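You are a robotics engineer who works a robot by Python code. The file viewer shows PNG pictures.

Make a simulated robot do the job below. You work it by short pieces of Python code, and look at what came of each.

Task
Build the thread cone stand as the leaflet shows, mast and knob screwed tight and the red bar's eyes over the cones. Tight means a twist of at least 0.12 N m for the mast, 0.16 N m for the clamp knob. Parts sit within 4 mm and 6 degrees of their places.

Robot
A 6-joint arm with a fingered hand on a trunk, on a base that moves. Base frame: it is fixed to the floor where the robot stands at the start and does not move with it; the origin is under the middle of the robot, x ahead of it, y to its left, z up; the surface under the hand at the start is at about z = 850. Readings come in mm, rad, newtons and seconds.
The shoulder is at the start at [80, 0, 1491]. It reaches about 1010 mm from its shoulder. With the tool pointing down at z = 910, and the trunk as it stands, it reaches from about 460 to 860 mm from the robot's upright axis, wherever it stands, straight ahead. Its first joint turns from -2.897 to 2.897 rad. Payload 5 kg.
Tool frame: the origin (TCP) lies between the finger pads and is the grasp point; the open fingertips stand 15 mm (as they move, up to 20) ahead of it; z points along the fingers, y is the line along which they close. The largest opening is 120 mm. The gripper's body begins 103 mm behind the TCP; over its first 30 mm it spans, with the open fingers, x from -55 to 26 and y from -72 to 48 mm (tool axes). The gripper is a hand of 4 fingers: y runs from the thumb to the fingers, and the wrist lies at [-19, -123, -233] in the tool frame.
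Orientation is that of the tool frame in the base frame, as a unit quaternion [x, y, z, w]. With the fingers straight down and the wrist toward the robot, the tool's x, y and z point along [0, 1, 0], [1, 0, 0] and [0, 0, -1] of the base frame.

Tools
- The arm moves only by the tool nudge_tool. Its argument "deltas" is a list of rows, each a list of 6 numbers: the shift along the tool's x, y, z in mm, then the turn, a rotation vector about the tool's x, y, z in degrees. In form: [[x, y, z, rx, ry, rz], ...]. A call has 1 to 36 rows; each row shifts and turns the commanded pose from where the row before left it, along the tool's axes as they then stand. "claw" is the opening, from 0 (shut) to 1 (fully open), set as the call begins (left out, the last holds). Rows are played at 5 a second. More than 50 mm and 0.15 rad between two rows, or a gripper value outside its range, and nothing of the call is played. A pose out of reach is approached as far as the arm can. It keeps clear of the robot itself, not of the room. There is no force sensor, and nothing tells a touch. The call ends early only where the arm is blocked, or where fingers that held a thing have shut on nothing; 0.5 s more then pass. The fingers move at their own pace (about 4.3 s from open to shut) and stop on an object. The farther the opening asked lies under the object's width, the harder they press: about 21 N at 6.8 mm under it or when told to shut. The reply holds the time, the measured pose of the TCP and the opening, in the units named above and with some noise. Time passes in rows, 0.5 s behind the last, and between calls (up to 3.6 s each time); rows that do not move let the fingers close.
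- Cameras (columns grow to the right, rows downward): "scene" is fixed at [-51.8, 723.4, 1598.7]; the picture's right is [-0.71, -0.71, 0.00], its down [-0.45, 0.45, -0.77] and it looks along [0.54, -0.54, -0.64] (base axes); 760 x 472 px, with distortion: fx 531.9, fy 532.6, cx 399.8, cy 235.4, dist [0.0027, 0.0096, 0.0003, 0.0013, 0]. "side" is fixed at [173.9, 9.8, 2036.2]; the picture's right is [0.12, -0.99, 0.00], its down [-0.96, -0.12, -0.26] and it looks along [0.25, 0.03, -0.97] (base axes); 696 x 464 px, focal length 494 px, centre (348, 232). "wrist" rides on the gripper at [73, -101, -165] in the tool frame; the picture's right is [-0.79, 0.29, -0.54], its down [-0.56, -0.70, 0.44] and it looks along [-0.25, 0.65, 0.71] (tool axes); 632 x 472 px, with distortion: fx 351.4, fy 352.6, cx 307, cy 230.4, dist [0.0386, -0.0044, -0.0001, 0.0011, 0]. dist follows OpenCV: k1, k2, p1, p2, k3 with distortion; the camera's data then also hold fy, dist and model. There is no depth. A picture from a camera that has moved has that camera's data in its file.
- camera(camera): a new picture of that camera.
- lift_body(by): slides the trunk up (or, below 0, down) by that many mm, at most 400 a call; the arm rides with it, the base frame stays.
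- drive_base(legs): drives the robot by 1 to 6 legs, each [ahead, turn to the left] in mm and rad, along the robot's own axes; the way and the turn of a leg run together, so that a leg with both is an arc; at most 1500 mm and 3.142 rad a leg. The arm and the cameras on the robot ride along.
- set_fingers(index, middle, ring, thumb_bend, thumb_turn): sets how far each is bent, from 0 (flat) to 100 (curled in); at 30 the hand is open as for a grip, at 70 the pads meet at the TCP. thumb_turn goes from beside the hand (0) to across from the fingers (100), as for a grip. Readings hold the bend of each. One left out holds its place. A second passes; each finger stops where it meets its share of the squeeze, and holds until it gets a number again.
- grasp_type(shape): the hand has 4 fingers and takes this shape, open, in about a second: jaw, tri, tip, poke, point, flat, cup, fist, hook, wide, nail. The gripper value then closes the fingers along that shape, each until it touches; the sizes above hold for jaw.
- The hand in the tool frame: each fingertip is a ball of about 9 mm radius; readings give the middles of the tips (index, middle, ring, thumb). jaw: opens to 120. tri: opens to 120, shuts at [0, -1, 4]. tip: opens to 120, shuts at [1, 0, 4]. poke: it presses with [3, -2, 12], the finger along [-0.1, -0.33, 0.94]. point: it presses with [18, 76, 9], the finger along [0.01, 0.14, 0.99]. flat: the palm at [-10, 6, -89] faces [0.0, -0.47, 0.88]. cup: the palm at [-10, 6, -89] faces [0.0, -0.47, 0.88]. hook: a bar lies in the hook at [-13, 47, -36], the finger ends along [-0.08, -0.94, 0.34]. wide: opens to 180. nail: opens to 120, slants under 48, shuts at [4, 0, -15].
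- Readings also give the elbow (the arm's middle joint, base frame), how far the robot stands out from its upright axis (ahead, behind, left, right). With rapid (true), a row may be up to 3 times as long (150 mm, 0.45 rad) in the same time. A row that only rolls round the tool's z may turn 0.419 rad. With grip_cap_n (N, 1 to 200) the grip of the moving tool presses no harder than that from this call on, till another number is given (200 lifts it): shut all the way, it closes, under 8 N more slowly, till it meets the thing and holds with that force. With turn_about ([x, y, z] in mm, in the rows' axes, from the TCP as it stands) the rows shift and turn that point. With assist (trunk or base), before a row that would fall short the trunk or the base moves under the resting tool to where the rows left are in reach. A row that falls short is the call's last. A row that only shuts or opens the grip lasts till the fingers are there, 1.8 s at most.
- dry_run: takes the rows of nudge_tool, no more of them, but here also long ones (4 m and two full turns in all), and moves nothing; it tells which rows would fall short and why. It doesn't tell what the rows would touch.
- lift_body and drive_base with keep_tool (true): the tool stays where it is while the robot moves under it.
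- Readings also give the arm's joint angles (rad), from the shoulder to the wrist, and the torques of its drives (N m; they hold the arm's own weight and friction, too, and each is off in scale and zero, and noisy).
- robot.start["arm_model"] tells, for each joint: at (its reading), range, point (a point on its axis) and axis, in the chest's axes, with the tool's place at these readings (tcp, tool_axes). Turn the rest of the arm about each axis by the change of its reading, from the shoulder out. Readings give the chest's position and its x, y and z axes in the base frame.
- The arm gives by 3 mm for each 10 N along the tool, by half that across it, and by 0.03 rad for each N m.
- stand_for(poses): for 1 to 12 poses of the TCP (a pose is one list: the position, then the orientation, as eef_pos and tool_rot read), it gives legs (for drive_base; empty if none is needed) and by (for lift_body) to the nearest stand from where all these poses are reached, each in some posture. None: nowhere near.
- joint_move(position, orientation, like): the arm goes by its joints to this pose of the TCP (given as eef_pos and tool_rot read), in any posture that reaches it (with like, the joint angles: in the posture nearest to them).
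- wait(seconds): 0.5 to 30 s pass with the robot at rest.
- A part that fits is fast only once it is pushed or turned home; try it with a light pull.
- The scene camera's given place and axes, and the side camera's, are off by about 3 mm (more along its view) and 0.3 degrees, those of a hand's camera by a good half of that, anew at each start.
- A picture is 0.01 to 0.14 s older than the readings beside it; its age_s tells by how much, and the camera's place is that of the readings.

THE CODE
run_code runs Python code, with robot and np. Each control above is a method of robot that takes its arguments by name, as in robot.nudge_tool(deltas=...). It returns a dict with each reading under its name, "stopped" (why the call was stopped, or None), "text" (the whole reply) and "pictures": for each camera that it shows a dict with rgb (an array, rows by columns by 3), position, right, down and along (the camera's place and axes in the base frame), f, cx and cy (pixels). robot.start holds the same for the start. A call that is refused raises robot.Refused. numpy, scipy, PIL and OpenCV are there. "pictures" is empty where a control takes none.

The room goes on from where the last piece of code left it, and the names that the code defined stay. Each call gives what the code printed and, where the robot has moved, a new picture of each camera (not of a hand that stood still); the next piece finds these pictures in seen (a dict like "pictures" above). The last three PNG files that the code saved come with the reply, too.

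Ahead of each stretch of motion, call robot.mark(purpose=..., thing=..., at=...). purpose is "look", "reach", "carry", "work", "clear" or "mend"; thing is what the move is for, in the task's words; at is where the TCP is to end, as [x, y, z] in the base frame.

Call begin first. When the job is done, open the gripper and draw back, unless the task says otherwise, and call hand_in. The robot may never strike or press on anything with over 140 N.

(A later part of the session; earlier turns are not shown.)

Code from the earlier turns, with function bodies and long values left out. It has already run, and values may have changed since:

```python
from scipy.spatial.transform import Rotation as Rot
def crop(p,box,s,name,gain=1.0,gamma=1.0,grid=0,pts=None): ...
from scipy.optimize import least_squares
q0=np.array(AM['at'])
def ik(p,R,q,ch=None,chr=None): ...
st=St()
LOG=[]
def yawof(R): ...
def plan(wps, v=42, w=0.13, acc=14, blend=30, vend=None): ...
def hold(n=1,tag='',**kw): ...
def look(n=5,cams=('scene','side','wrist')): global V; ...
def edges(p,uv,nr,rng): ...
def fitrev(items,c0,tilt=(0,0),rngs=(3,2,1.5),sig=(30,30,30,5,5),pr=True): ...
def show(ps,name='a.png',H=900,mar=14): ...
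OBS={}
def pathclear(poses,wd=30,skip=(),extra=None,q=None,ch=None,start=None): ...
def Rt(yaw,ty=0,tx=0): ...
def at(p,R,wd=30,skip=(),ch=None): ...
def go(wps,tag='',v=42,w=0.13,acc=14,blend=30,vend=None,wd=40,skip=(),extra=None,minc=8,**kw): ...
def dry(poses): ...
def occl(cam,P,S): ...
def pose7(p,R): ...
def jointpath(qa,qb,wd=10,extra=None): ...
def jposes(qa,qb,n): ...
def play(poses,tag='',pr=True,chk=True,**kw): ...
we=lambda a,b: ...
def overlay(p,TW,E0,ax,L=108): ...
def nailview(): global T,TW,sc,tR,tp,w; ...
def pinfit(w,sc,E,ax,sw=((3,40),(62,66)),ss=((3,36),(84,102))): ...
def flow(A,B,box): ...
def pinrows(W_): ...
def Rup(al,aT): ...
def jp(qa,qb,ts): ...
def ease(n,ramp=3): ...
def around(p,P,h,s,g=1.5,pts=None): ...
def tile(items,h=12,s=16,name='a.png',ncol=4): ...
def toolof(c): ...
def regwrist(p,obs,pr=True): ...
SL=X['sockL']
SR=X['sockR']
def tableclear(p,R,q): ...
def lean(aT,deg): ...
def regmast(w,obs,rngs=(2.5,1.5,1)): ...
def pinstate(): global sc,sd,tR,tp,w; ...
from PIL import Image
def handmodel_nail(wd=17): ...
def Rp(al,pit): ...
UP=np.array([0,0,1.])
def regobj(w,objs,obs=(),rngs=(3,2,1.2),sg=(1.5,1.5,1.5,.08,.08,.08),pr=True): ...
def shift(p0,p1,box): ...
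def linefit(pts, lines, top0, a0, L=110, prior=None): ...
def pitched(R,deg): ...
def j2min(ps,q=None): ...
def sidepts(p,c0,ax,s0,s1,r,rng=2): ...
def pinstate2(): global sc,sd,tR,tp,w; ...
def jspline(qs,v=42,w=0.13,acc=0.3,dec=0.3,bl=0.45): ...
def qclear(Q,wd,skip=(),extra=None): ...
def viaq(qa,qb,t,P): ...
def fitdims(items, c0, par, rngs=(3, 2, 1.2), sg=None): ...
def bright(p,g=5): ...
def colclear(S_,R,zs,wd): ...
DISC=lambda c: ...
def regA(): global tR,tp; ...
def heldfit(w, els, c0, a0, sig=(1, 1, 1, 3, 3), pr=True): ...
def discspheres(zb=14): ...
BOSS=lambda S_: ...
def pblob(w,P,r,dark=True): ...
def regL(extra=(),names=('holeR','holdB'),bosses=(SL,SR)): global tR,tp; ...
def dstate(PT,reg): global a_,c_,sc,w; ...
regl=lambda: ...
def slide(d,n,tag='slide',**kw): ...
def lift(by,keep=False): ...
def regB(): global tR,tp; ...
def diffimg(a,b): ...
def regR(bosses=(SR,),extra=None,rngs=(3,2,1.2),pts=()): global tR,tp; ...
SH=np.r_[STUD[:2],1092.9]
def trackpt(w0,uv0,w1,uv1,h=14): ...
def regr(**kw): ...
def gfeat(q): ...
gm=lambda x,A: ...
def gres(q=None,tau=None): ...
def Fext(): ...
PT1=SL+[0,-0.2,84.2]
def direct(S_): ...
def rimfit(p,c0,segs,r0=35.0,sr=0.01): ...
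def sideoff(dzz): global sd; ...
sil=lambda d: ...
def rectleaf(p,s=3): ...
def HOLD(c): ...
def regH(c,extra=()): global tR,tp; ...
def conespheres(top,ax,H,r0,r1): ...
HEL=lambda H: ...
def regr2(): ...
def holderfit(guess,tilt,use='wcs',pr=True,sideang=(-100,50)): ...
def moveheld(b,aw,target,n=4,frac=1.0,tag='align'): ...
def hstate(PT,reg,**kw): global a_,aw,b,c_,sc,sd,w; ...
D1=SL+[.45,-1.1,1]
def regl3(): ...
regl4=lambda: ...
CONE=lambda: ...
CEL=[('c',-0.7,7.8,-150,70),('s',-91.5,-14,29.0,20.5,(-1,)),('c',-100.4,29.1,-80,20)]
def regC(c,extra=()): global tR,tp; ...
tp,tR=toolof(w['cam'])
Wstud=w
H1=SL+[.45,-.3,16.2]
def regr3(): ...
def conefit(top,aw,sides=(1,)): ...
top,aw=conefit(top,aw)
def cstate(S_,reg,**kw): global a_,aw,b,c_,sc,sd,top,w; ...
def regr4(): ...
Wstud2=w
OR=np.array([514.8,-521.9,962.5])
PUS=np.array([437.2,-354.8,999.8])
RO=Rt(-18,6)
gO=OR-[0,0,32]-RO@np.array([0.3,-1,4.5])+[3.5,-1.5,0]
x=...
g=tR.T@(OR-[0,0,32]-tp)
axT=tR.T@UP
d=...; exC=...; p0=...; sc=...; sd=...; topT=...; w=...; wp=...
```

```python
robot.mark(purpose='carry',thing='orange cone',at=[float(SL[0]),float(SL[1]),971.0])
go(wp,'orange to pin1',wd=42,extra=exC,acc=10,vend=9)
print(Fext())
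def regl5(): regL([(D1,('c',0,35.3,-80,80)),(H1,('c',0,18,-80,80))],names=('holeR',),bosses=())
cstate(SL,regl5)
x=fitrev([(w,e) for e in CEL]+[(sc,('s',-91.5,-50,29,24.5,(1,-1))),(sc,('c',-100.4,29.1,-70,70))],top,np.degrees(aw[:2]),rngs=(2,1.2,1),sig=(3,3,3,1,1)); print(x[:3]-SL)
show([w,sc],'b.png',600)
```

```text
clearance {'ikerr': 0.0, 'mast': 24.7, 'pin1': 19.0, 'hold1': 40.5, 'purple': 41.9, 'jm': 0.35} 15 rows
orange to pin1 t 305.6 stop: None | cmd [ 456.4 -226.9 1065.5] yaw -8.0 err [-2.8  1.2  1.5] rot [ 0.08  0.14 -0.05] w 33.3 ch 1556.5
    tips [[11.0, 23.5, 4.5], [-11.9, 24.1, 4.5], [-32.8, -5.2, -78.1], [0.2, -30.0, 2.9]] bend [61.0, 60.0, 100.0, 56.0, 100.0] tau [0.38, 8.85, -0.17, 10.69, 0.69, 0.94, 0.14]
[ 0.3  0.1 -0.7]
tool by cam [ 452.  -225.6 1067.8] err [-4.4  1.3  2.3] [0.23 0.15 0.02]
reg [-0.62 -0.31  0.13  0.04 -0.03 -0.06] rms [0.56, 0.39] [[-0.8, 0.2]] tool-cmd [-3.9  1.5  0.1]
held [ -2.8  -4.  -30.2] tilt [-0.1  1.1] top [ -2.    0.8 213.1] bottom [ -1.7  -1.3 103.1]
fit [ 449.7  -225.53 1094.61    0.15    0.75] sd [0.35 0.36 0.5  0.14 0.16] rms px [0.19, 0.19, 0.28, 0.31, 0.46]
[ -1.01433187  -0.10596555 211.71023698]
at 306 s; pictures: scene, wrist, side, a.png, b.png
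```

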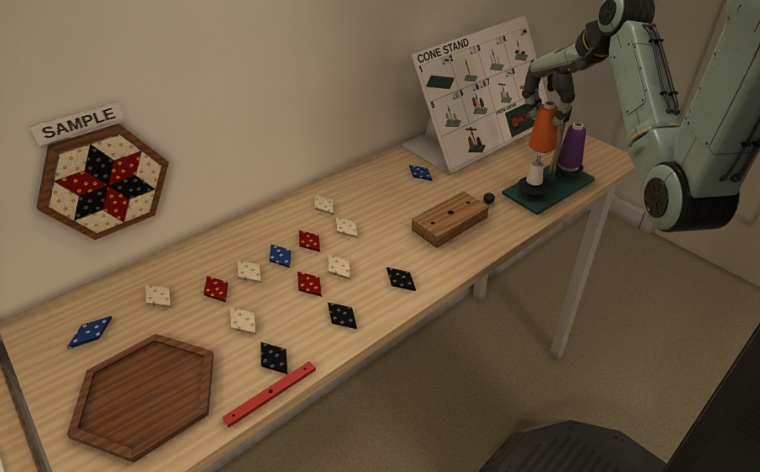

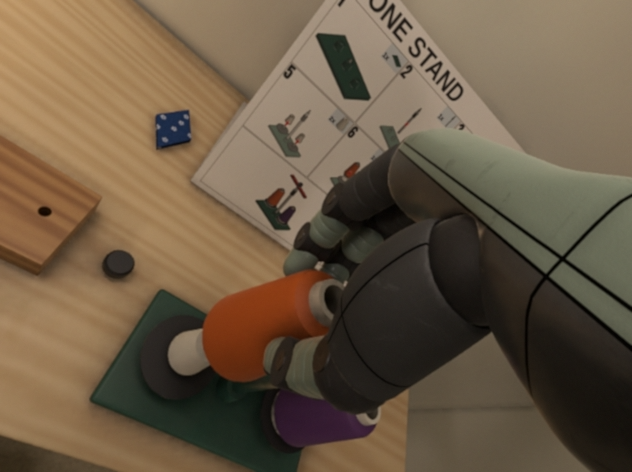

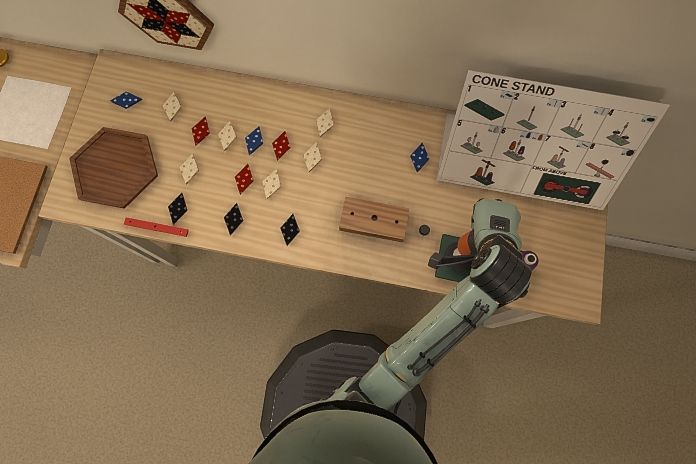

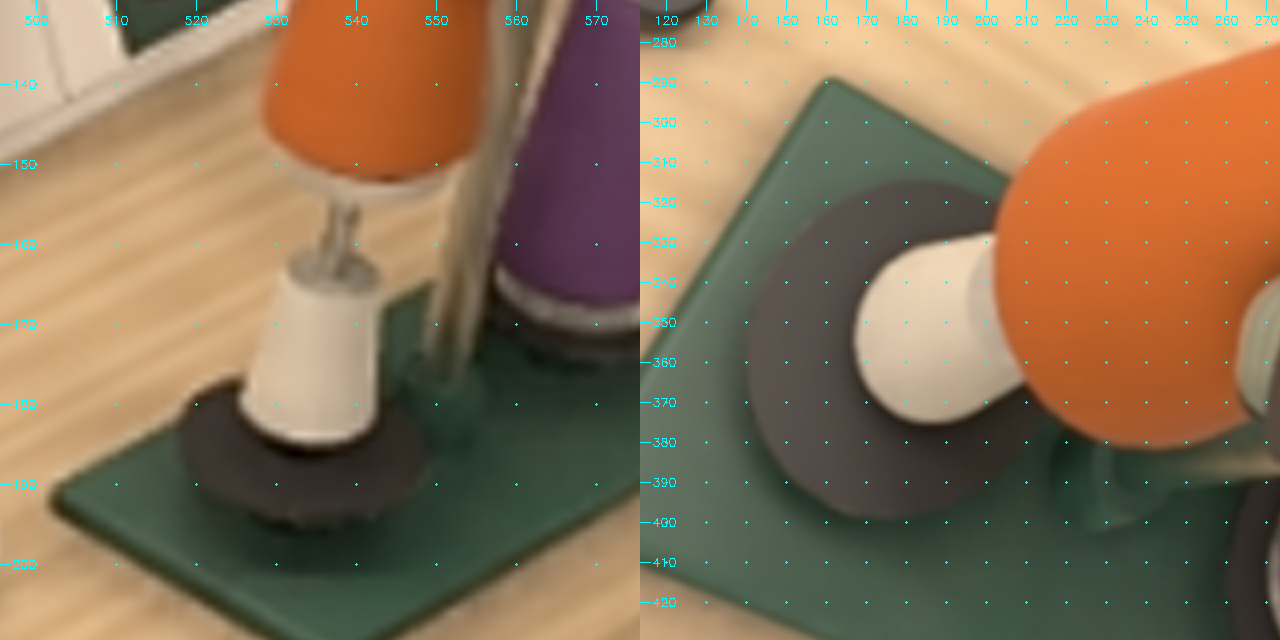

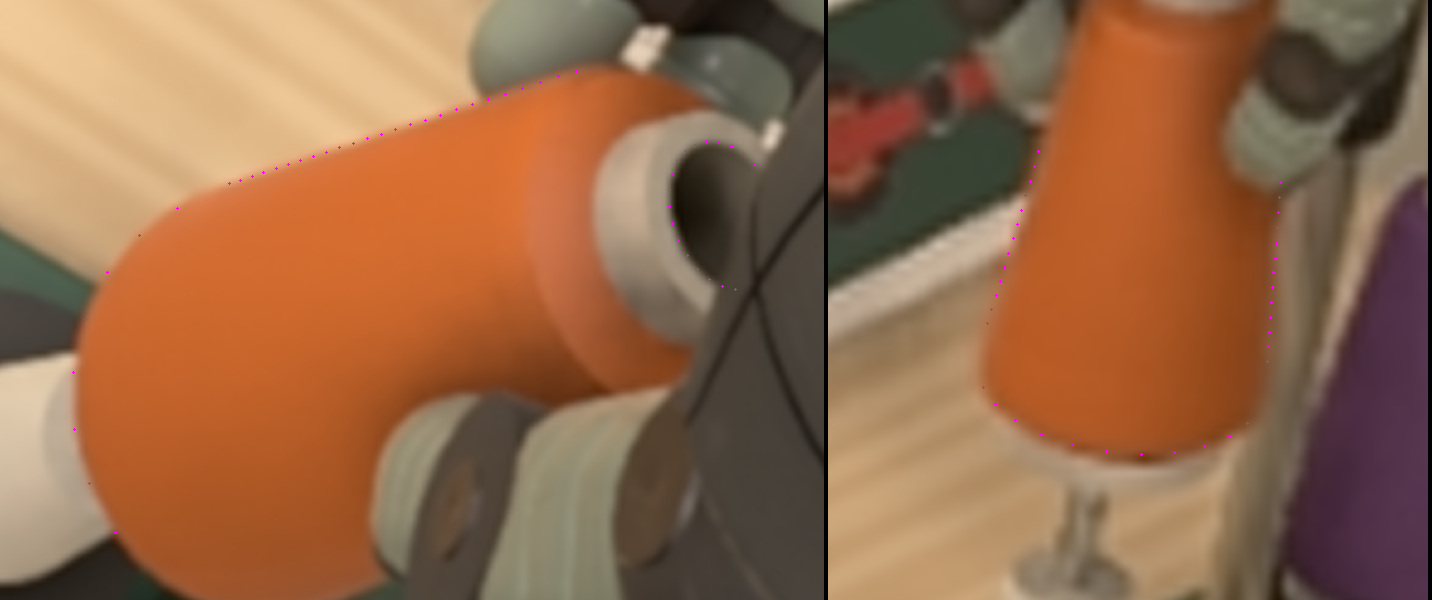

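```python
aw=np.r_[np.tan(np.radians(x[3:])),1]; aw/=np.linalg.norm(aw); b=x[:3]-110*aw
v=np.cross(aw,UP)*0.8; p0,R0_=st.p.copy(),st.R.copy(); arm=tp-b; tgt=SL+[.2,-.2,12]; ps=[]
for t in ease(8,2):
    tl_=min(1,t*3); Q=Rot.from_rotvec(v*tl_).as_matrix(); ps.append((p0+(tgt-b)*[tl_,tl_,t]+Q@arm-arm,Q@R0_))
c=pathclear(ps,42,('hold1','pin1','disc1'),exC); print(c); assert c['mast']>8
play(ps,'lower',pr=False); F=Fext(); print(F)
if F[2]<2.5:
    slide([0,0,-6.7],2); F=Fext(); print(F)
def regl6(): regL([(D1,('c',0,35.3,-60,60))],names=('holeR',),bosses=())
cstate(SL,regl6)
x=fitrev([(w,e) for e in CEL]+[(sc,('s',-91.5,-50,29,24.5,(1,-1))),(sc,('c',-100.4,29.1,-70,70))],top,np.degrees(aw[:2]),rngs=(2,1.2,1),sig=(3,3,3,1,1)); print(x[:3]-SL)
```

```text
{'ikerr': 0.0, 'mast': 14.4, 'knob': 64.0, 'disc2': 63.9, 'jm': 0.39}
[ 0.6 -0.4 -1.1]
[ 0.1 -0.1  4.7]
tool by cam [ 453.2 -222.2  971.9] err [-4.6  4.1  2.8] [-0.04 -0.04 -0.07]
reg [ 1.93 -0.6  -1.14  0.02 -0.   -0.03] rms [0.43] [[-0.2, -0.0]] tool-cmd [-4.1  3.   3.1]
held [ -3.5  -4.1 -30.6] tilt [-0.5  0.4] top [ -1.2   2.  120.2] bottom [-0.3  1.3 10.2]
fit [ 450.79 -224.71 1001.16   -0.18   -0.14] sd [0.37 0.38 0.53 0.14 0.16] rms px [0.17, 0.28, 0.33, 0.21, 0.28]
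[  0.07604534   0.71631363 118.2650313 ]
at 308 s; pictures: scene, wrist, side, a.png
```

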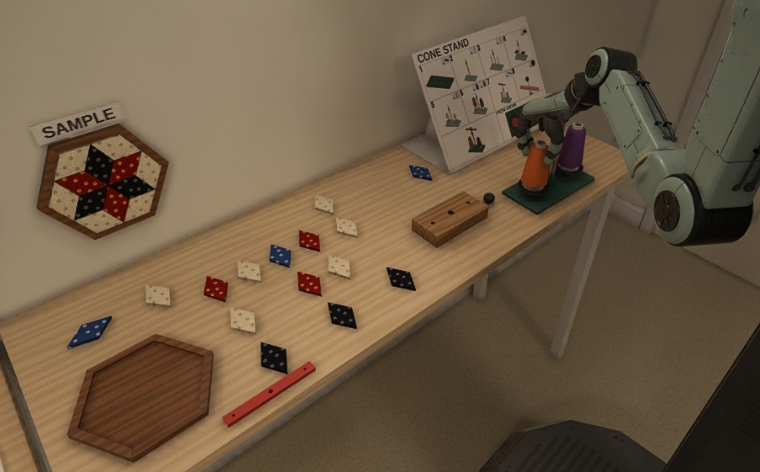

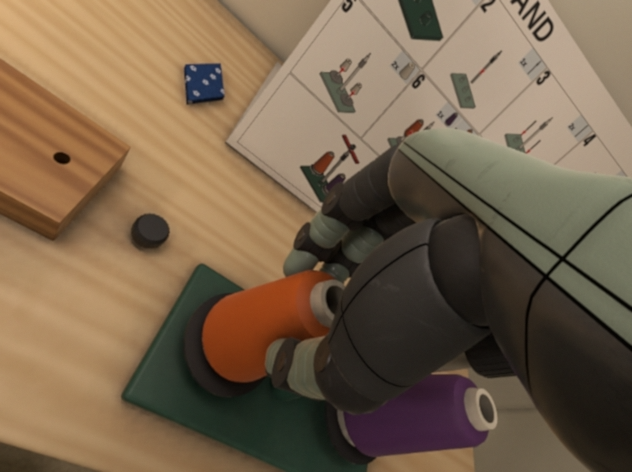

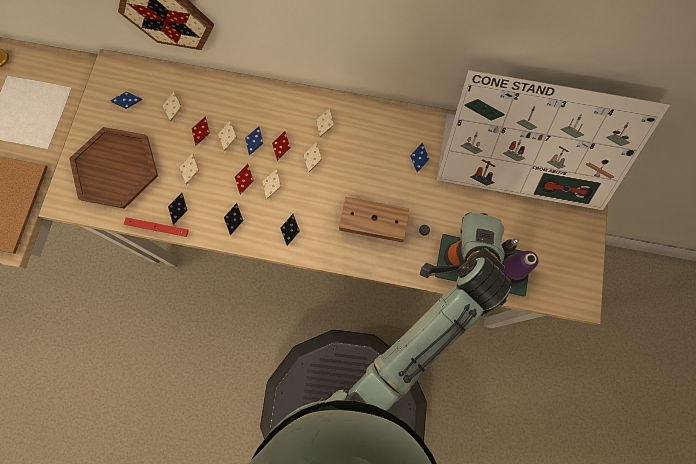

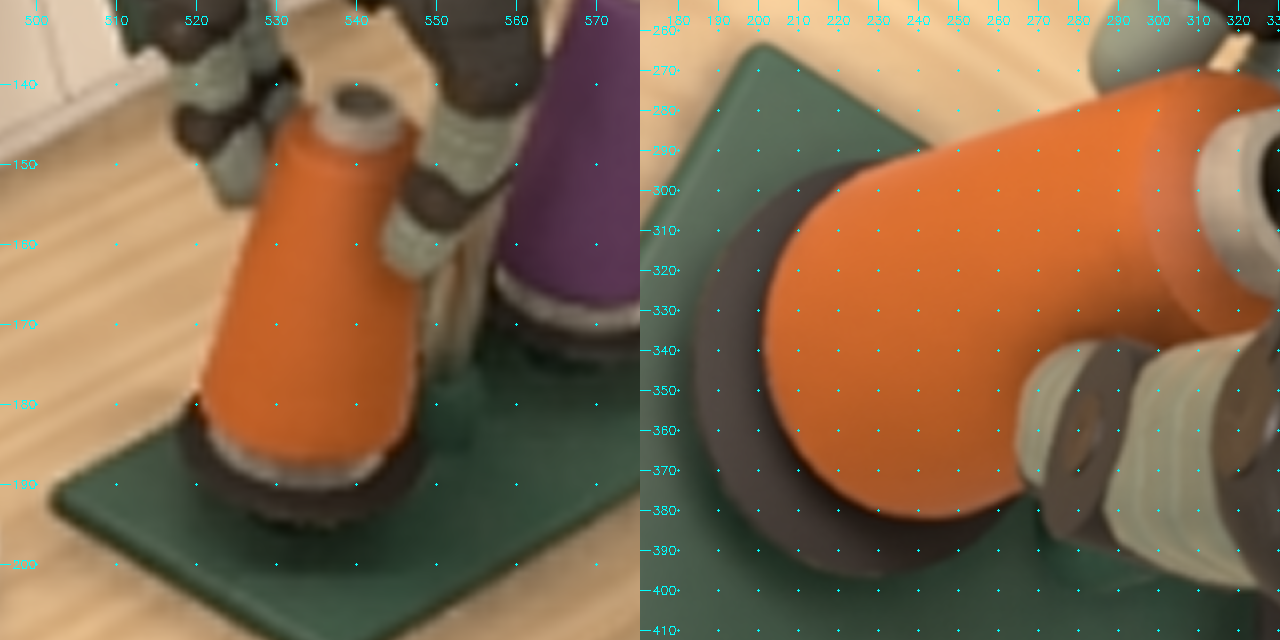

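```python
slide([0,-1.0,-1.0],1); print(Fext())
cstate(SL,regl6)
x=fitrev([(sc,('s',-91.5,-50,29,24.5,(1,-1))),(sc,('c',-100.4,29.1,-70,70)),(sc,('c',-.7,7.5,-180,170))],SL+[.2,-.2,117],(0,0),rngs=(2,1.2,1),sig=(.3,.3,3,.2,.2)); print(x[:3]-SL)
OBS['orange']=[(SL[0],SL[1],888,945,29),(SL[0],SL[1],945,992,24),(SL[0],SL[1],992,1001,12)]
BC=np.array([441.3,517.8,858.9])
Image.fromarray(np.vstack([crop(sc,(215,345,325,435),12,None,1.2,.9,10),crop(sd,(105,195,215,250),12,None,1.1,.9,10)])).save('b.png')
print([(l['tag'],round(l['r']['clock']),round(yawof(l['R'])),round(l['p'][2],1),l['r']['joint torques'][-1]) for l in LOG[:70]])
```

```text
[-0.1  1.3  6.5]
tool by cam [ 453.9 -224.9  972.2] err [-3.8  2.5  4. ] [-0.11 -0.18 -0.05]
reg [-0.51 -1.18  0.11  0.06 -0.03 -0.15] rms [0.62] [[-1.2, 0.2]] tool-cmd [-2.5  3.   2.3]
held [ -3.4  -4.1 -30.7] tilt [-0.6  0.1] top [  0.3   1.2 118.4] bottom [1.4 1.  8.4]
fit [ 451.15 -225.46 1000.48   -0.07   -0.07] sd [0.27 0.34 0.33 0.17 0.2 ] rms px [0.24, 0.31, 0.31]
[  0.43121022  -0.03448677 117.582373  ]
[('', 0, 0, np.float64(1044.9), 0.11), ('', 1, 0, np.float64(1114.5), 0.15), ('', 2, 0, np.float64(1114.5), 0.06), ('over mast', 5, 28, np.float64(1116.0), 0.05), ('down', 7, 28, np.float64(1029.0), 0.11), ('shut', 9, 28, np.float64(1029.0), 0.12), ('carry', 12, 28, np.float64(1086.0), 0.06), ('over stud', 13, 28, np.float64(1067.0), 0.11), ('onto stud', 15, 28, np.float64(1059.0), 0.13), ('dz', 15, 28, np.float64(1055.0), -0.02), ('turn1', 19, -110, np.float64(1053.8), 0.16), ('open', 21, -110, np.float64(1053.8), 0.08), ('back', 24, 40, np.float64(1056.0), 0.16), ('grip', 25, 40, np.float64(1057.0), 0.08), ('turn2', 28, -113, np.float64(1057.0), -0.13), ('s3 back', 32, 40, np.float64(1056.5), 0.13), ('s3 turn', 36, -113, np.float64(1056.5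), -0.19), ('s4 back', 40, 40, np.float64(1056.0), 0.12), ('s4 turn', 44, -113, np.float64(1056.0), -0.17), ('s5 back', 48, 40, np.float64(1055.5), 0.14), ('s5 turn', 52, -113, np.float64(1055.5), -0.12), ('s6 back', 56, 40, np.float64(1055.2), 0.13), ('s6 turn', 60, -113, np.float64(1054.9), -0.17), ('s7 back', 64, 40, np.float64(1054.6), 0.18), ('s7 turn', 68, -113, np.float64(1054.3), -0.12), ('s8 back', 72, 40, np.float64(1054.0), 0.15), ('s8 turn', 76, -113, np.float64(1053.7), -0.2), ('back', 80, 40, np.float64(1053.5), 0.14), ('piece', 83, -11, np.float64(1053.5), -0.04), ('piece', 84, -62, np.float64(1053.5), -0.08), ('piece', 86, -113, np.float64(1053.5), -0.16), ('back', 90, 40, np.float64(1053.3), 0.13), ('piece', 92, 18, np.float64(1053.3), -0.04), ('piece', 93, -20, np.float64(1053.3), -0.08), ('piece', 94, -58, np.float64(1053.3), -0.04), ('piece', 95, -69, np.float64(1053.3), 0.14), ('piece', 97, -87, np.float64(1053.3), 0.23), ('open', 99, -87, np.float64(1053.3), 0.09), ('up', 100, -62, np.float64(1138.0), 0.07), ('', 101, -62, np.float64(1138.0), 0.1), ('over pin', 104, -52, np.float64(995.0), 0.12), ('down', 106, -52, np.float64(944.0), 0.16), ('shut', 107, -52, np.float64(944.0), 0.11), ('carry', 109, -6, np.float64(984.0), 0.13), ('', 110, -31, np.float64(991.2), 0.12), ('', 112, -31, np.float64(991.2), 0.12), ('over fallen pin', 116, -15, np.float64(893.7), 0.08), ('down', 118, -15, np.float64(873.3), 0.1), ('shut', 119, -15, np.float64(873.3), 0.09), ('lift', 121, -15, np.float64(885.3), 0.08), ('lay down', 122, -2, np.float64(875.7), 0.02), ('open', 123, -2, np.float64(875.7), 0.14), ('up', 124, -5, np.float64(912.0), 0.1), ('', 125, -5, np.float64(912.0), 0.09), ('narrow', 129, -5, np.float64(899.7), 0.05), ('down', 131, -5, np.float64(860.9), 0.1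), ('touch', 131, -5, np.float64(858.5), 0.03), ('dz', 132, -5, np.float64(857.3), 0.06), ('touch', 132, -5, np.float64(856.1), -0.02), ('touch', 133, -5, np.float64(854.9), 0.07), ('shut', 135, -5, np.float64(854.9), 0.02), ('lift', 136, -5, np.float64(861.9), 0.14), ('', 137, -5, np.float64(861.9), 0.1), ('', 140, -5, np.float64(861.9), 0.1), ('lift', 143, -5, np.float64(936.9), 0.05), ('swing', 148, -89, np.float64(970.6), -0.04), ('to socket', 150, -104, np.float64(945.2), -0.05), ('lower', 151, -104, np.float64(940.2), -0.03), ('in', 152, -104, np.float64(935.6), -0.11), ('in', 153, -104, np.float64(930.6), -0.03)]
at 309 s; pictures: scene, wrist, side, a.png, b.png
```

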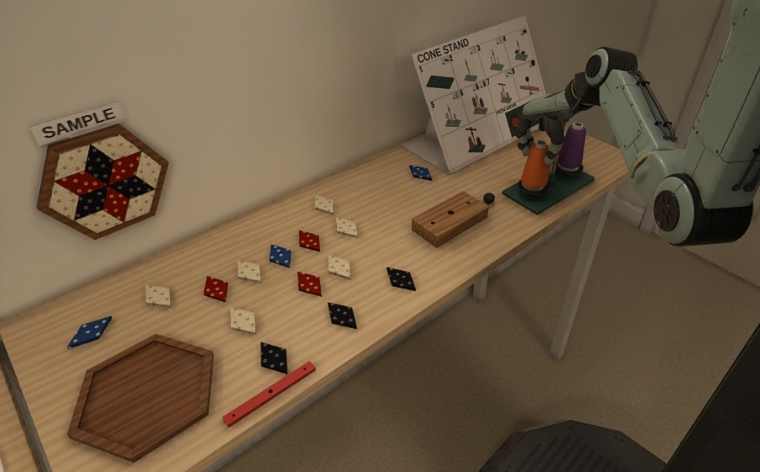

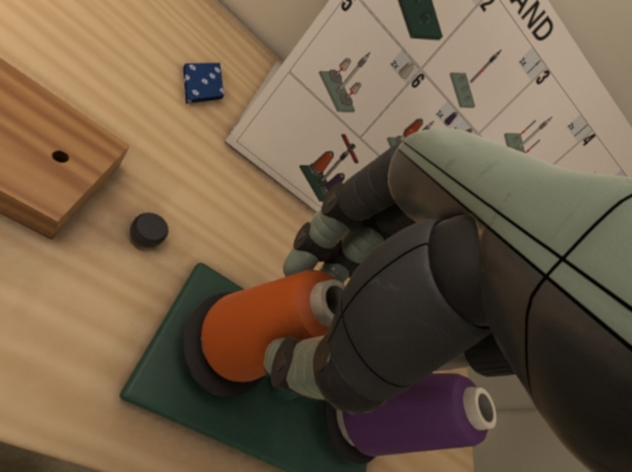

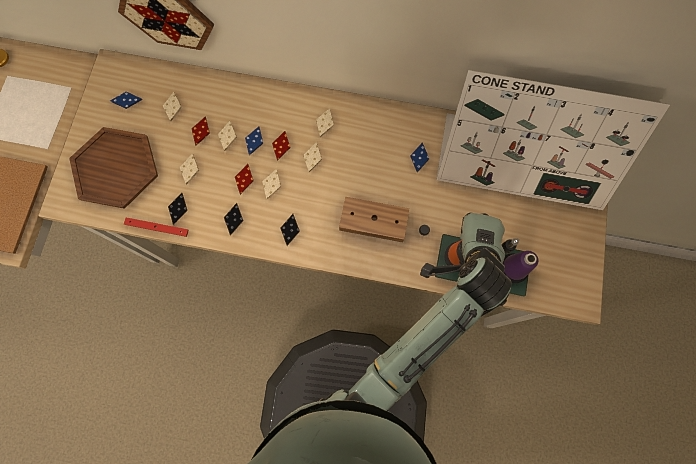

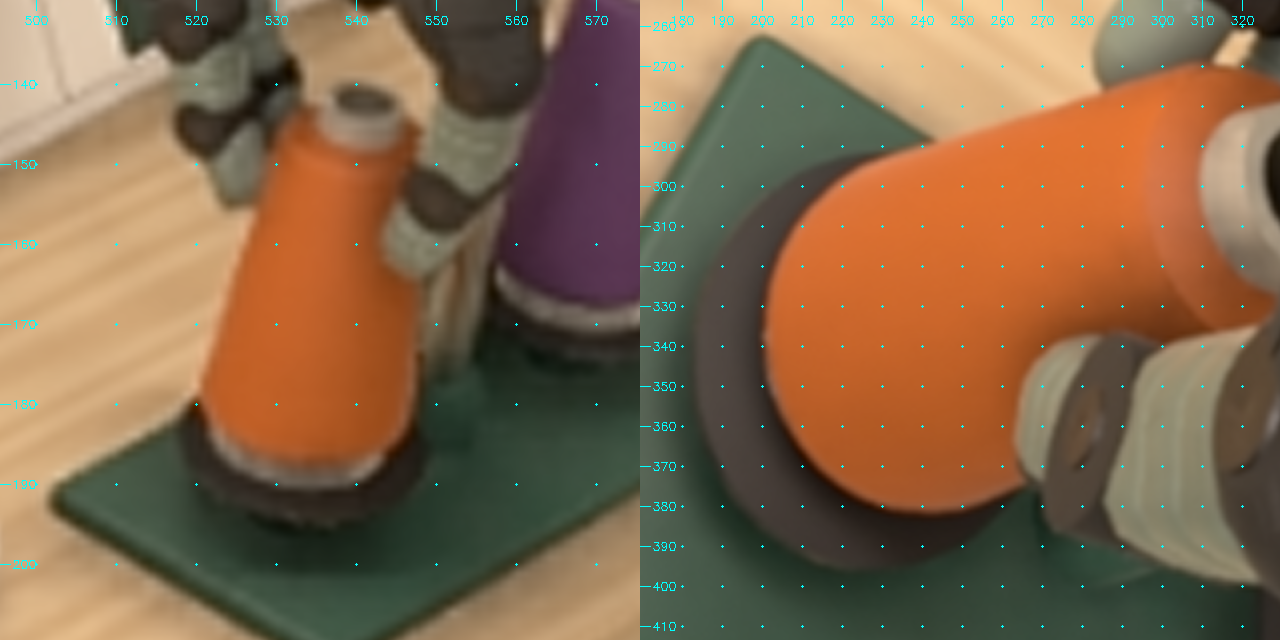

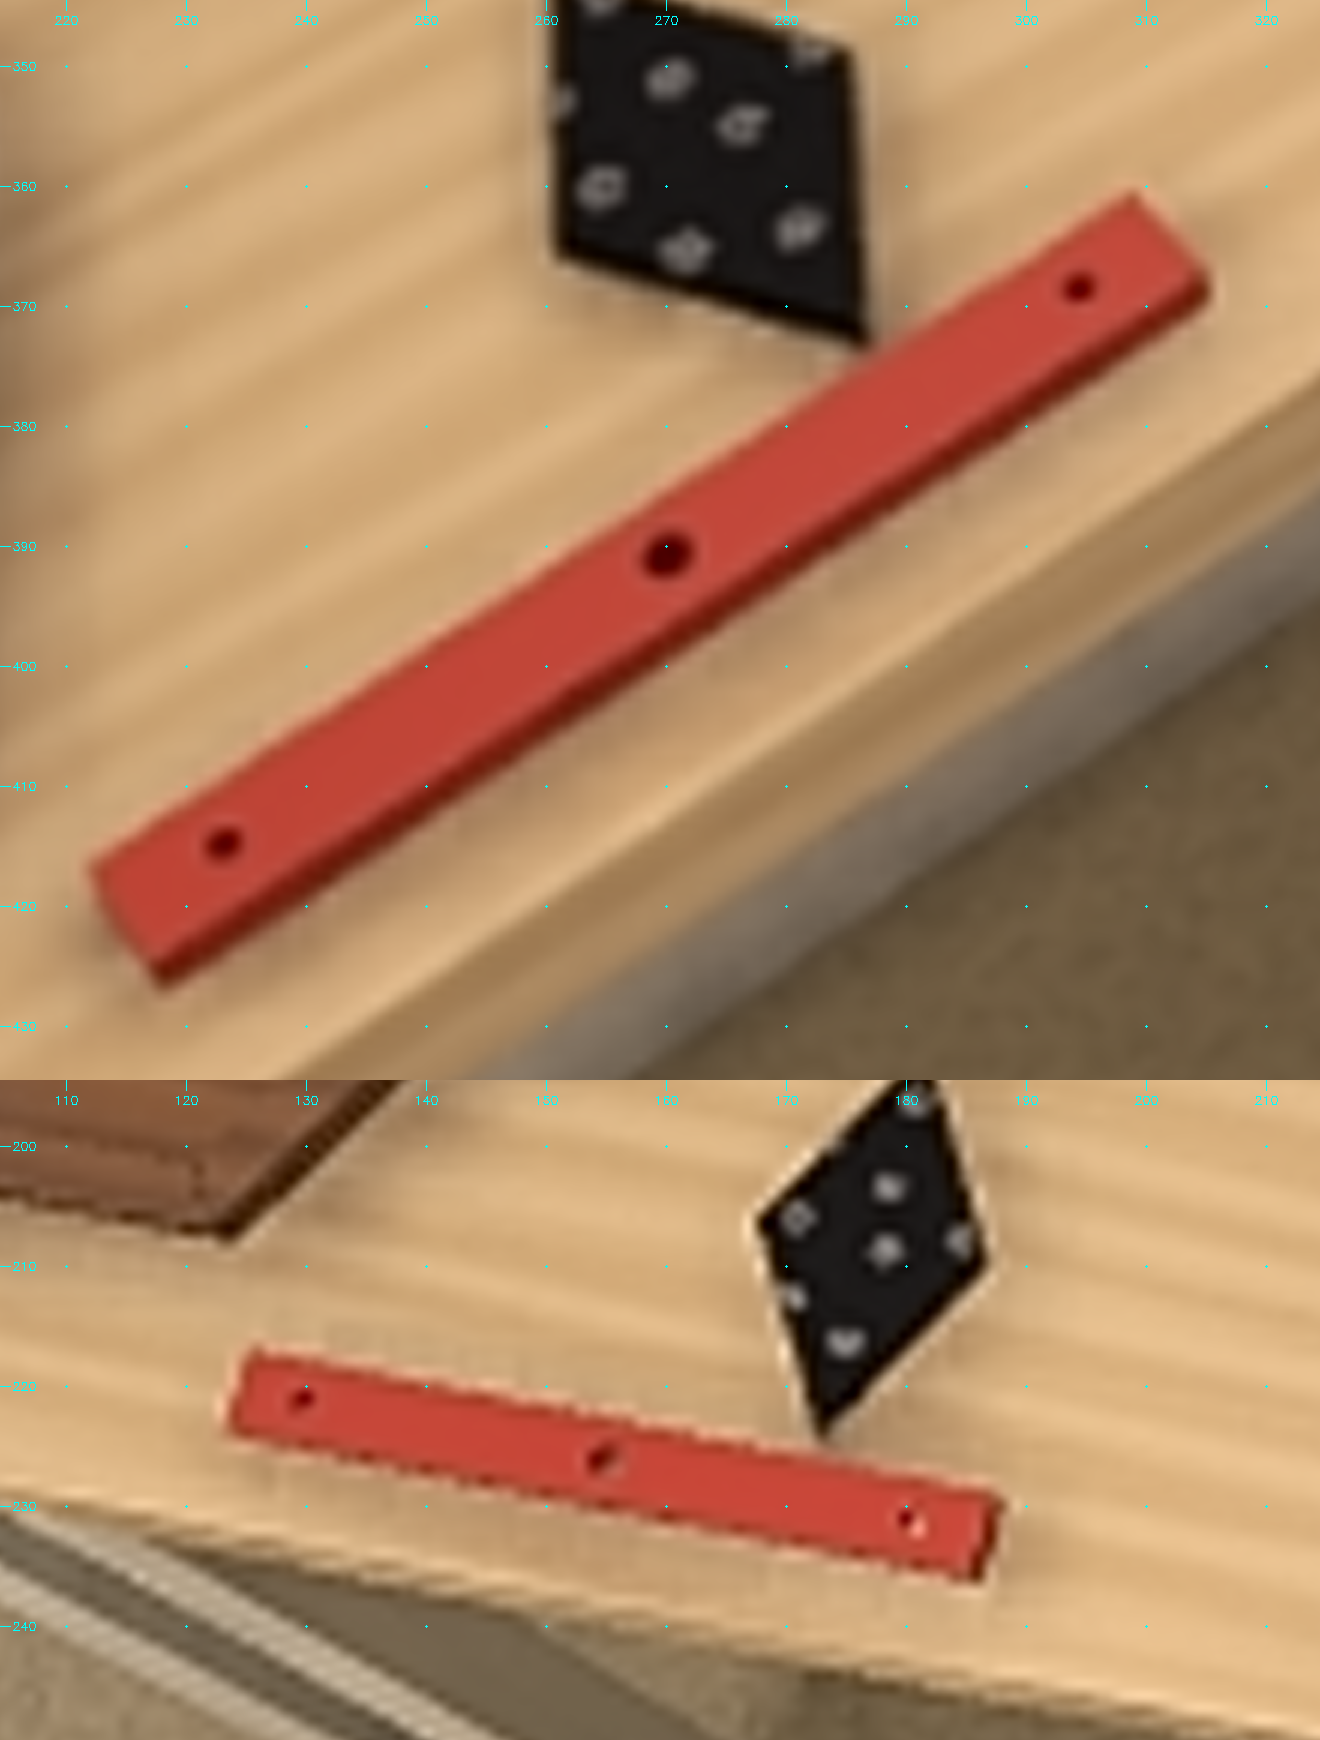

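```python
BD=dict(L=78.,W=9.,T=6.,rc=3.4,re=2.4,E=65.)
def barR(x): return Rot.from_euler('ZYX',x[3:6],degrees=True).as_matrix()   # bar frame: x along, z up; origin top of centre hole
def barel(el,B):
    k=el[0]
    if k=='l':   # long edge: side(+1/-1), level (0 top/1 bottom), s0,s1
        s=np.linspace(el[3],el[4],max(3,int(abs(el[4]-el[3])/4))); P=np.c_[s,0*s+el[1]*B['W'],0*s-el[2]*B['T']]; return P,P+[.1,0,0]
    if k=='e':   # end edge
        s=np.linspace(-B['W']+2.5,B['W']-2.5,5); P=np.c_[0*s+el[1]*B['L'],s,0*s-el[2]*B['T']]; return P,P+[0,.1,0]
    if k=='h':
        r=B['rc'] if el[1]==0 else B['re']; a=np.radians(np.linspace(*(el[2:4] if len(el)>2 else (0,330)),12)); f=lambda a:np.c_[el[1]*B['E']+r*np.cos(a),r*np.sin(a),0*a]; return f(a),f(a+.01)
def barfit(items,x0,free=(),sig=(5,5,5,5,5,5),rngs=(3,2,1.2),pr=True):
    x=np.r_[x0,[BD[k] for k in free]].astype(float); xp=x.copy(); sg=np.r_[sig,[2]*len(free)]
    def pts(x,el):
        B=dict(BD); B.update(zip(free,x[6:])); P,Q=barel(el,B); R=barR(x); return P@R.T+x[:3],Q@R.T+x[:3]
    for rng in rngs:
        obs=[]
        for p,el in items:
            P,Q=pts(x,el); uv=p['cam'].proj(P); tg=p['cam'].proj(Q)-uv; tg/=np.linalg.norm(tg,axis=1)[:,None]; nr=np.c_[-tg[:,1],tg[:,0]]
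            e,ww=edges(p,uv,nr,rng*(1.5 if p['f']<400 else .6)); obs.append((e,nr,ww))
        def f(x,sep=False):
            r=[((p['cam'].proj(pts(x,el)[0])-e)*nr).sum(1)*ww/0.4 for (p,el),(e,nr,ww) in zip(items,obs)]
            return r if sep else np.r_[np.concatenate(r),(x-xp)/sg]
        s=least_squares(f,x,loss='soft_l1'); x=s.x
    if pr: print('bar',x.round(2).tolist(),'sd',np.sqrt(np.diag(np.linalg.inv(s.jac.T@s.jac))).round(2).tolist(),'rms',[round(float(np.sqrt((r**2).mean())*0.4),2) for r in f(x,True)])
    for p,el in items: p['ov']=[]
    for p,el in items: p['ov'].append(p['cam'].proj(pts(x,el)[0]))
    return x
xb=barfit([(sc,('l',-1,0,-35,72)),(sc,('l',1,0,-72,72)),(sc,('l',1,1,-72,72)),(sc,('e',-1,0)),(sc,('e',1,1)),(sc,('h',0)),(sc,('h',1)),(sc,('h',-1)),(sd,('l',-1,0,-35,72)),(sd,('l',1,1,-72,72)),(sd,('e',1,0)),(sd,('e',-1,1))],np.r_[BC,85.45,0,0],free=('L','W','T','rc','re','E'),sig=(3,3,3,3,.01,.01),rngs=(1.5,1.2,1))
show([sc,sd],'a.png',700)
gB=BC+[0,0,6]; RB=Rt(xb[3]-90)
q,e=ik(gB,RB,q0); print(q.round(2),e,tableclear(gB,RB,q))
for W_ in (Wstud,Wstud2): W_['ov']=[]
xy,dm=fitdims([(Wstud2,lambda p:('s',p['z0']+3,p['z1']-2,p['r'],p['r'],(1,-1))),(Wstud,lambda p:('s',6,14,p['r'],p['r'],(1,-1))),(Wstud,lambda p:('c',p['z1'],p['r']-.4,120,240)),(Wstud2,lambda p:('c',p['z1'],p['r']-.4,130,230)),(Wstud2,lambda p:('c',p['z0'],7,-80,80)),(Wstud,lambda p:('c',p['z0'],7,-130,130)),(Wstud2,lambda p:('s',-20,-3,7,7,(1,-1))),(Wstud,lambda p:('s',-20,-3,7,7,(1,-1)))][1:]+[(Wstud2,lambda p:('s',4,14,p['r'],p['r'],(1,-1)))],SH,dict(r=3,z0=0,z1=16.5))
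show([Wstud,Wstud2],'b.png',700); print(SH)
```

```text
bar [441.31, 517.7, 858.12, 85.8, 0.0, 0.0, 79.38, 8.94, 7.84, 3.17, 2.29, 64.92] sd [0.17, 0.15, 0.29, 0.09, 0.01, 0.01, 0.3, 0.08, 0.26, 0.2, 0.15, 0.2] rms [0.04, 0.05, 0.04, 0.03, 0.0, 0.07, 0.1, 0.1, 0.08, 0.09, 0.1, 0.15]
[-1.13  0.54  0.    0.75 -0.67 -1.13  1.45] 0.0002027407970656775 (31, [0.0, -31.0, -31.0], 516)
[ 444.6  -290.14] {'r': 2.84, 'z0': -0.87, 'z1': 16.74} [0.81, 0.2, 0.46, 0.12, 0.28, 0.28, 0.26, 0.21]
[ 444.28396076 -290.08114061 1092.9       ]
at 309 s; pictures: a.png, b.png
```

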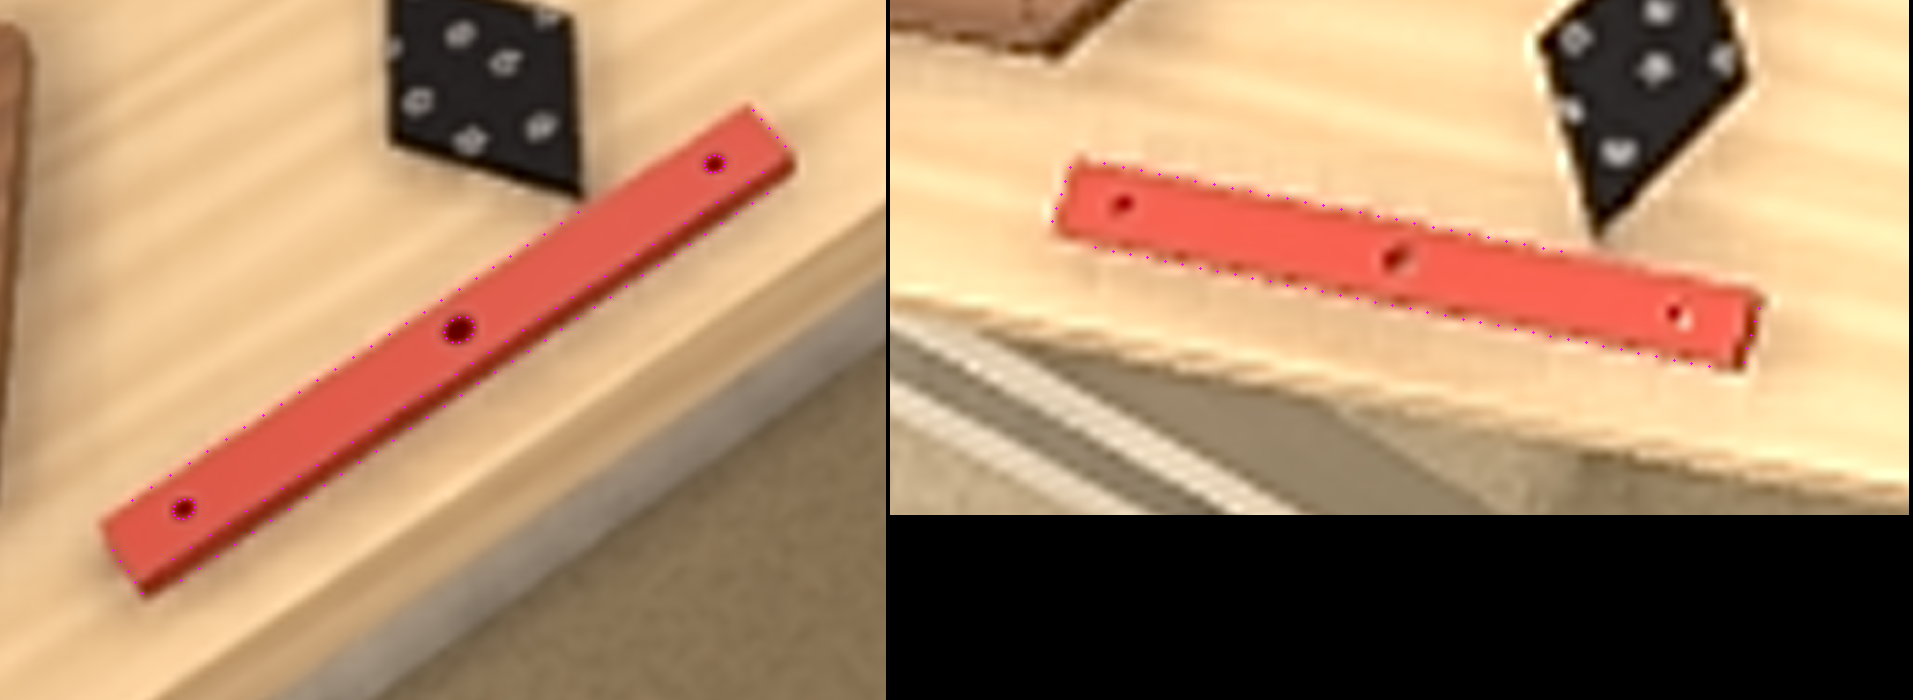

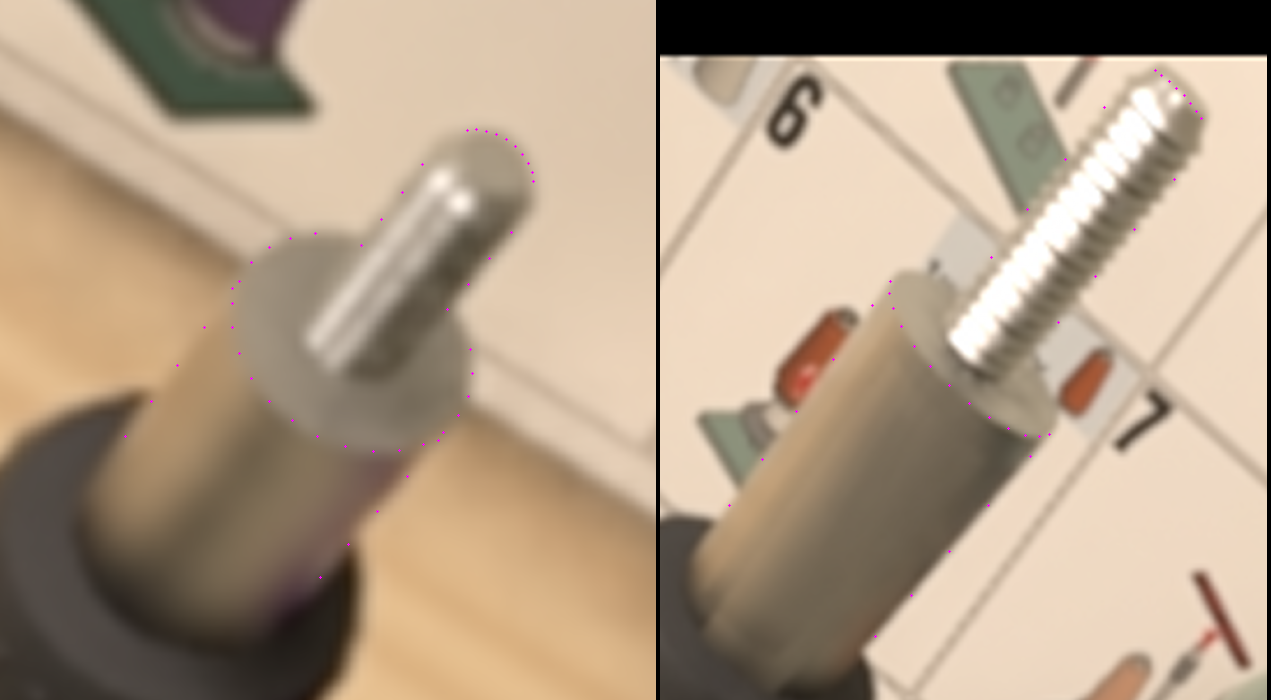

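```python
BD.update(L=79.2,W=8.95,T=7.3,rc=3.3,re=2.4,E=65.0); xb=xb[:6].copy(); BC=xb[:3].copy()
p0=st.p.copy(); hovB=BC+[2,0,36]
wp=[((p0[0]-2,p0[1]+1,1036),None,16),((520,-60,1030),Rt(-6,3),80),((530,250,980),RB,120),(hovB+[2,-6,28],RB,20),(hovB,RB)]
ps=plan(wp,v=46,vend=9); print(len(ps),pathclear(ps,63)); q=st.q; j2=[]
for p,R in ps: q,e=ik(p,R,q); j2.append(q[1])
print(np.round(j2,2)); print(dry(ps))
print('vision-frame clearance',pathclear([(p+[-3,2.5,0],R) for p,R in ps[:7]],64,start=(p0+[-3,2.5,0],st.R)))
```

```text
23 {'ikerr': 0.0, 'mast': 13.4, 'pin1': 19.4, 'disc1': 62.9, 'hold1': 19.0, 'orange': -0.6, 'jm': 0.42}
[-0.11 -0.1  -0.08 -0.1  -0.11 -0.11 -0.11 -0.11 -0.11 -0.09 -0.06 -0.02  0.02  0.06  0.11  0.16  0.22  0.29  0.36  0.43  0.48  0.5   0.51]
every row is in reach
fingertips at the last pose, as now bent (base frame): [[464.0, 530.0, 894.0], [465.0, 507.0, 893.0], [434.0, 488.0, 976.0], [412.0, 523.0, 895.0]]
vision-frame clearance {'ikerr': 0.0, 'mast': 15.2, 'pin1': 23.2, 'disc1': 64.1, 'hold1': 21.4, 'orange': 3.2, 'jm': 0.41}
at 309 s; pictures: scene, wrist, side
```

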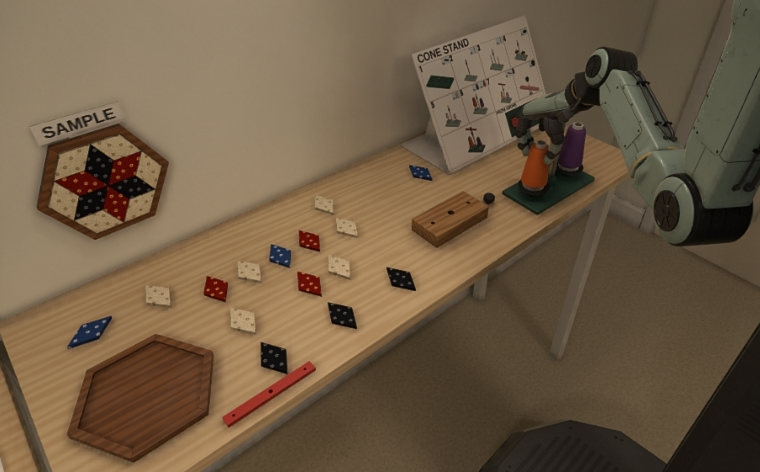

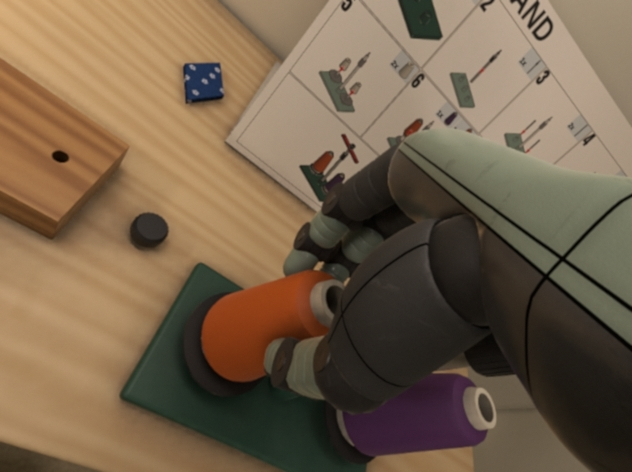

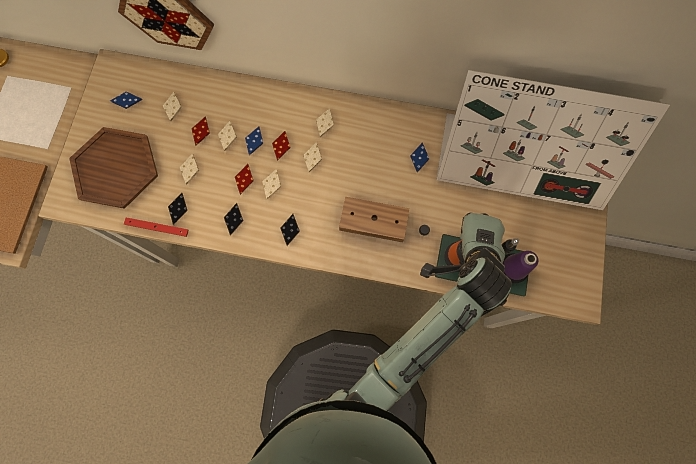

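```python
robot.mark(purpose='clear',thing='orange cone',at=[float(st.p[0]),float(st.p[1]),1036.0])
hold(1,'open',claw=0.535)
robot.mark(purpose='reach',thing='red bar',at=[float(v) for v in gB])
go(wp,'over bar',wd=63,skip=('orange',),v=46,vend=9)
look(20); w,sc,sd=V['wrist'],V['scene'],V['side']; print(Fext())
P=np.array([[0,0,0],[65,0,0],[-65,0,0],[79,9,0],[79,-9,0],[-79,9,0],[-79,-9,0]])@barR(xb).T+BC
crop(w,(120,220,380,460),5,'a.png',1.3,.85,20,w['cam'].proj(P))
```

```text
open t 310.4 stop: None | cmd [ 457.8 -227.4  968.1] yaw -8.0 err [-2.1  3.2  1.4] rot [ 0.03 -0.02 -0.04] w 63.5 ch 1557.2
    tips [[11.7, 39.6, 4.3], [-11.8, 40.2, 5.0], [-33.5, -8.1, -66.1], [-0.7, -43.2, 2.9]] bend [49.0, 49.0, 95.0, 49.0, 100.0] tau [0.39, 7.98, -0.14, 10.87, 0.84, 0.84, 0.12]
clearance {'ikerr': 0.0, 'mast': 13.4, 'pin1': 19.4, 'disc1': 62.9, 'hold1': 19.0, 'jm': 0.42} 23 rows
over bar t 315.4 stop: None | cmd [443.3 517.7 894.1] yaw -4.2 err [-2.7  3.   2.7] rot [ 0.07 -0.25 -0.09] w 63.3 ch 1557.2
    tips [[11.7, 39.6, 4.3], [-11.8, 40.2, 5.0], [-32.9, -8.7, -64.9], [-0.5, -41.6, 3.2]] bend [49.0, 49.0, 95.0, 49.0, 100.0] tau [0.64, 17.62, -0.05, 10.04, -1.54, 0.12, 0.06]
tool by cam [438.9 520.5 895.9] err [-4.4  2.8  1.8] [ 0.18 -0.15 -0.18]
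[-0.7 -0.7  0.5]
at 315 s; pictures: scene, wrist, side, a.png
```

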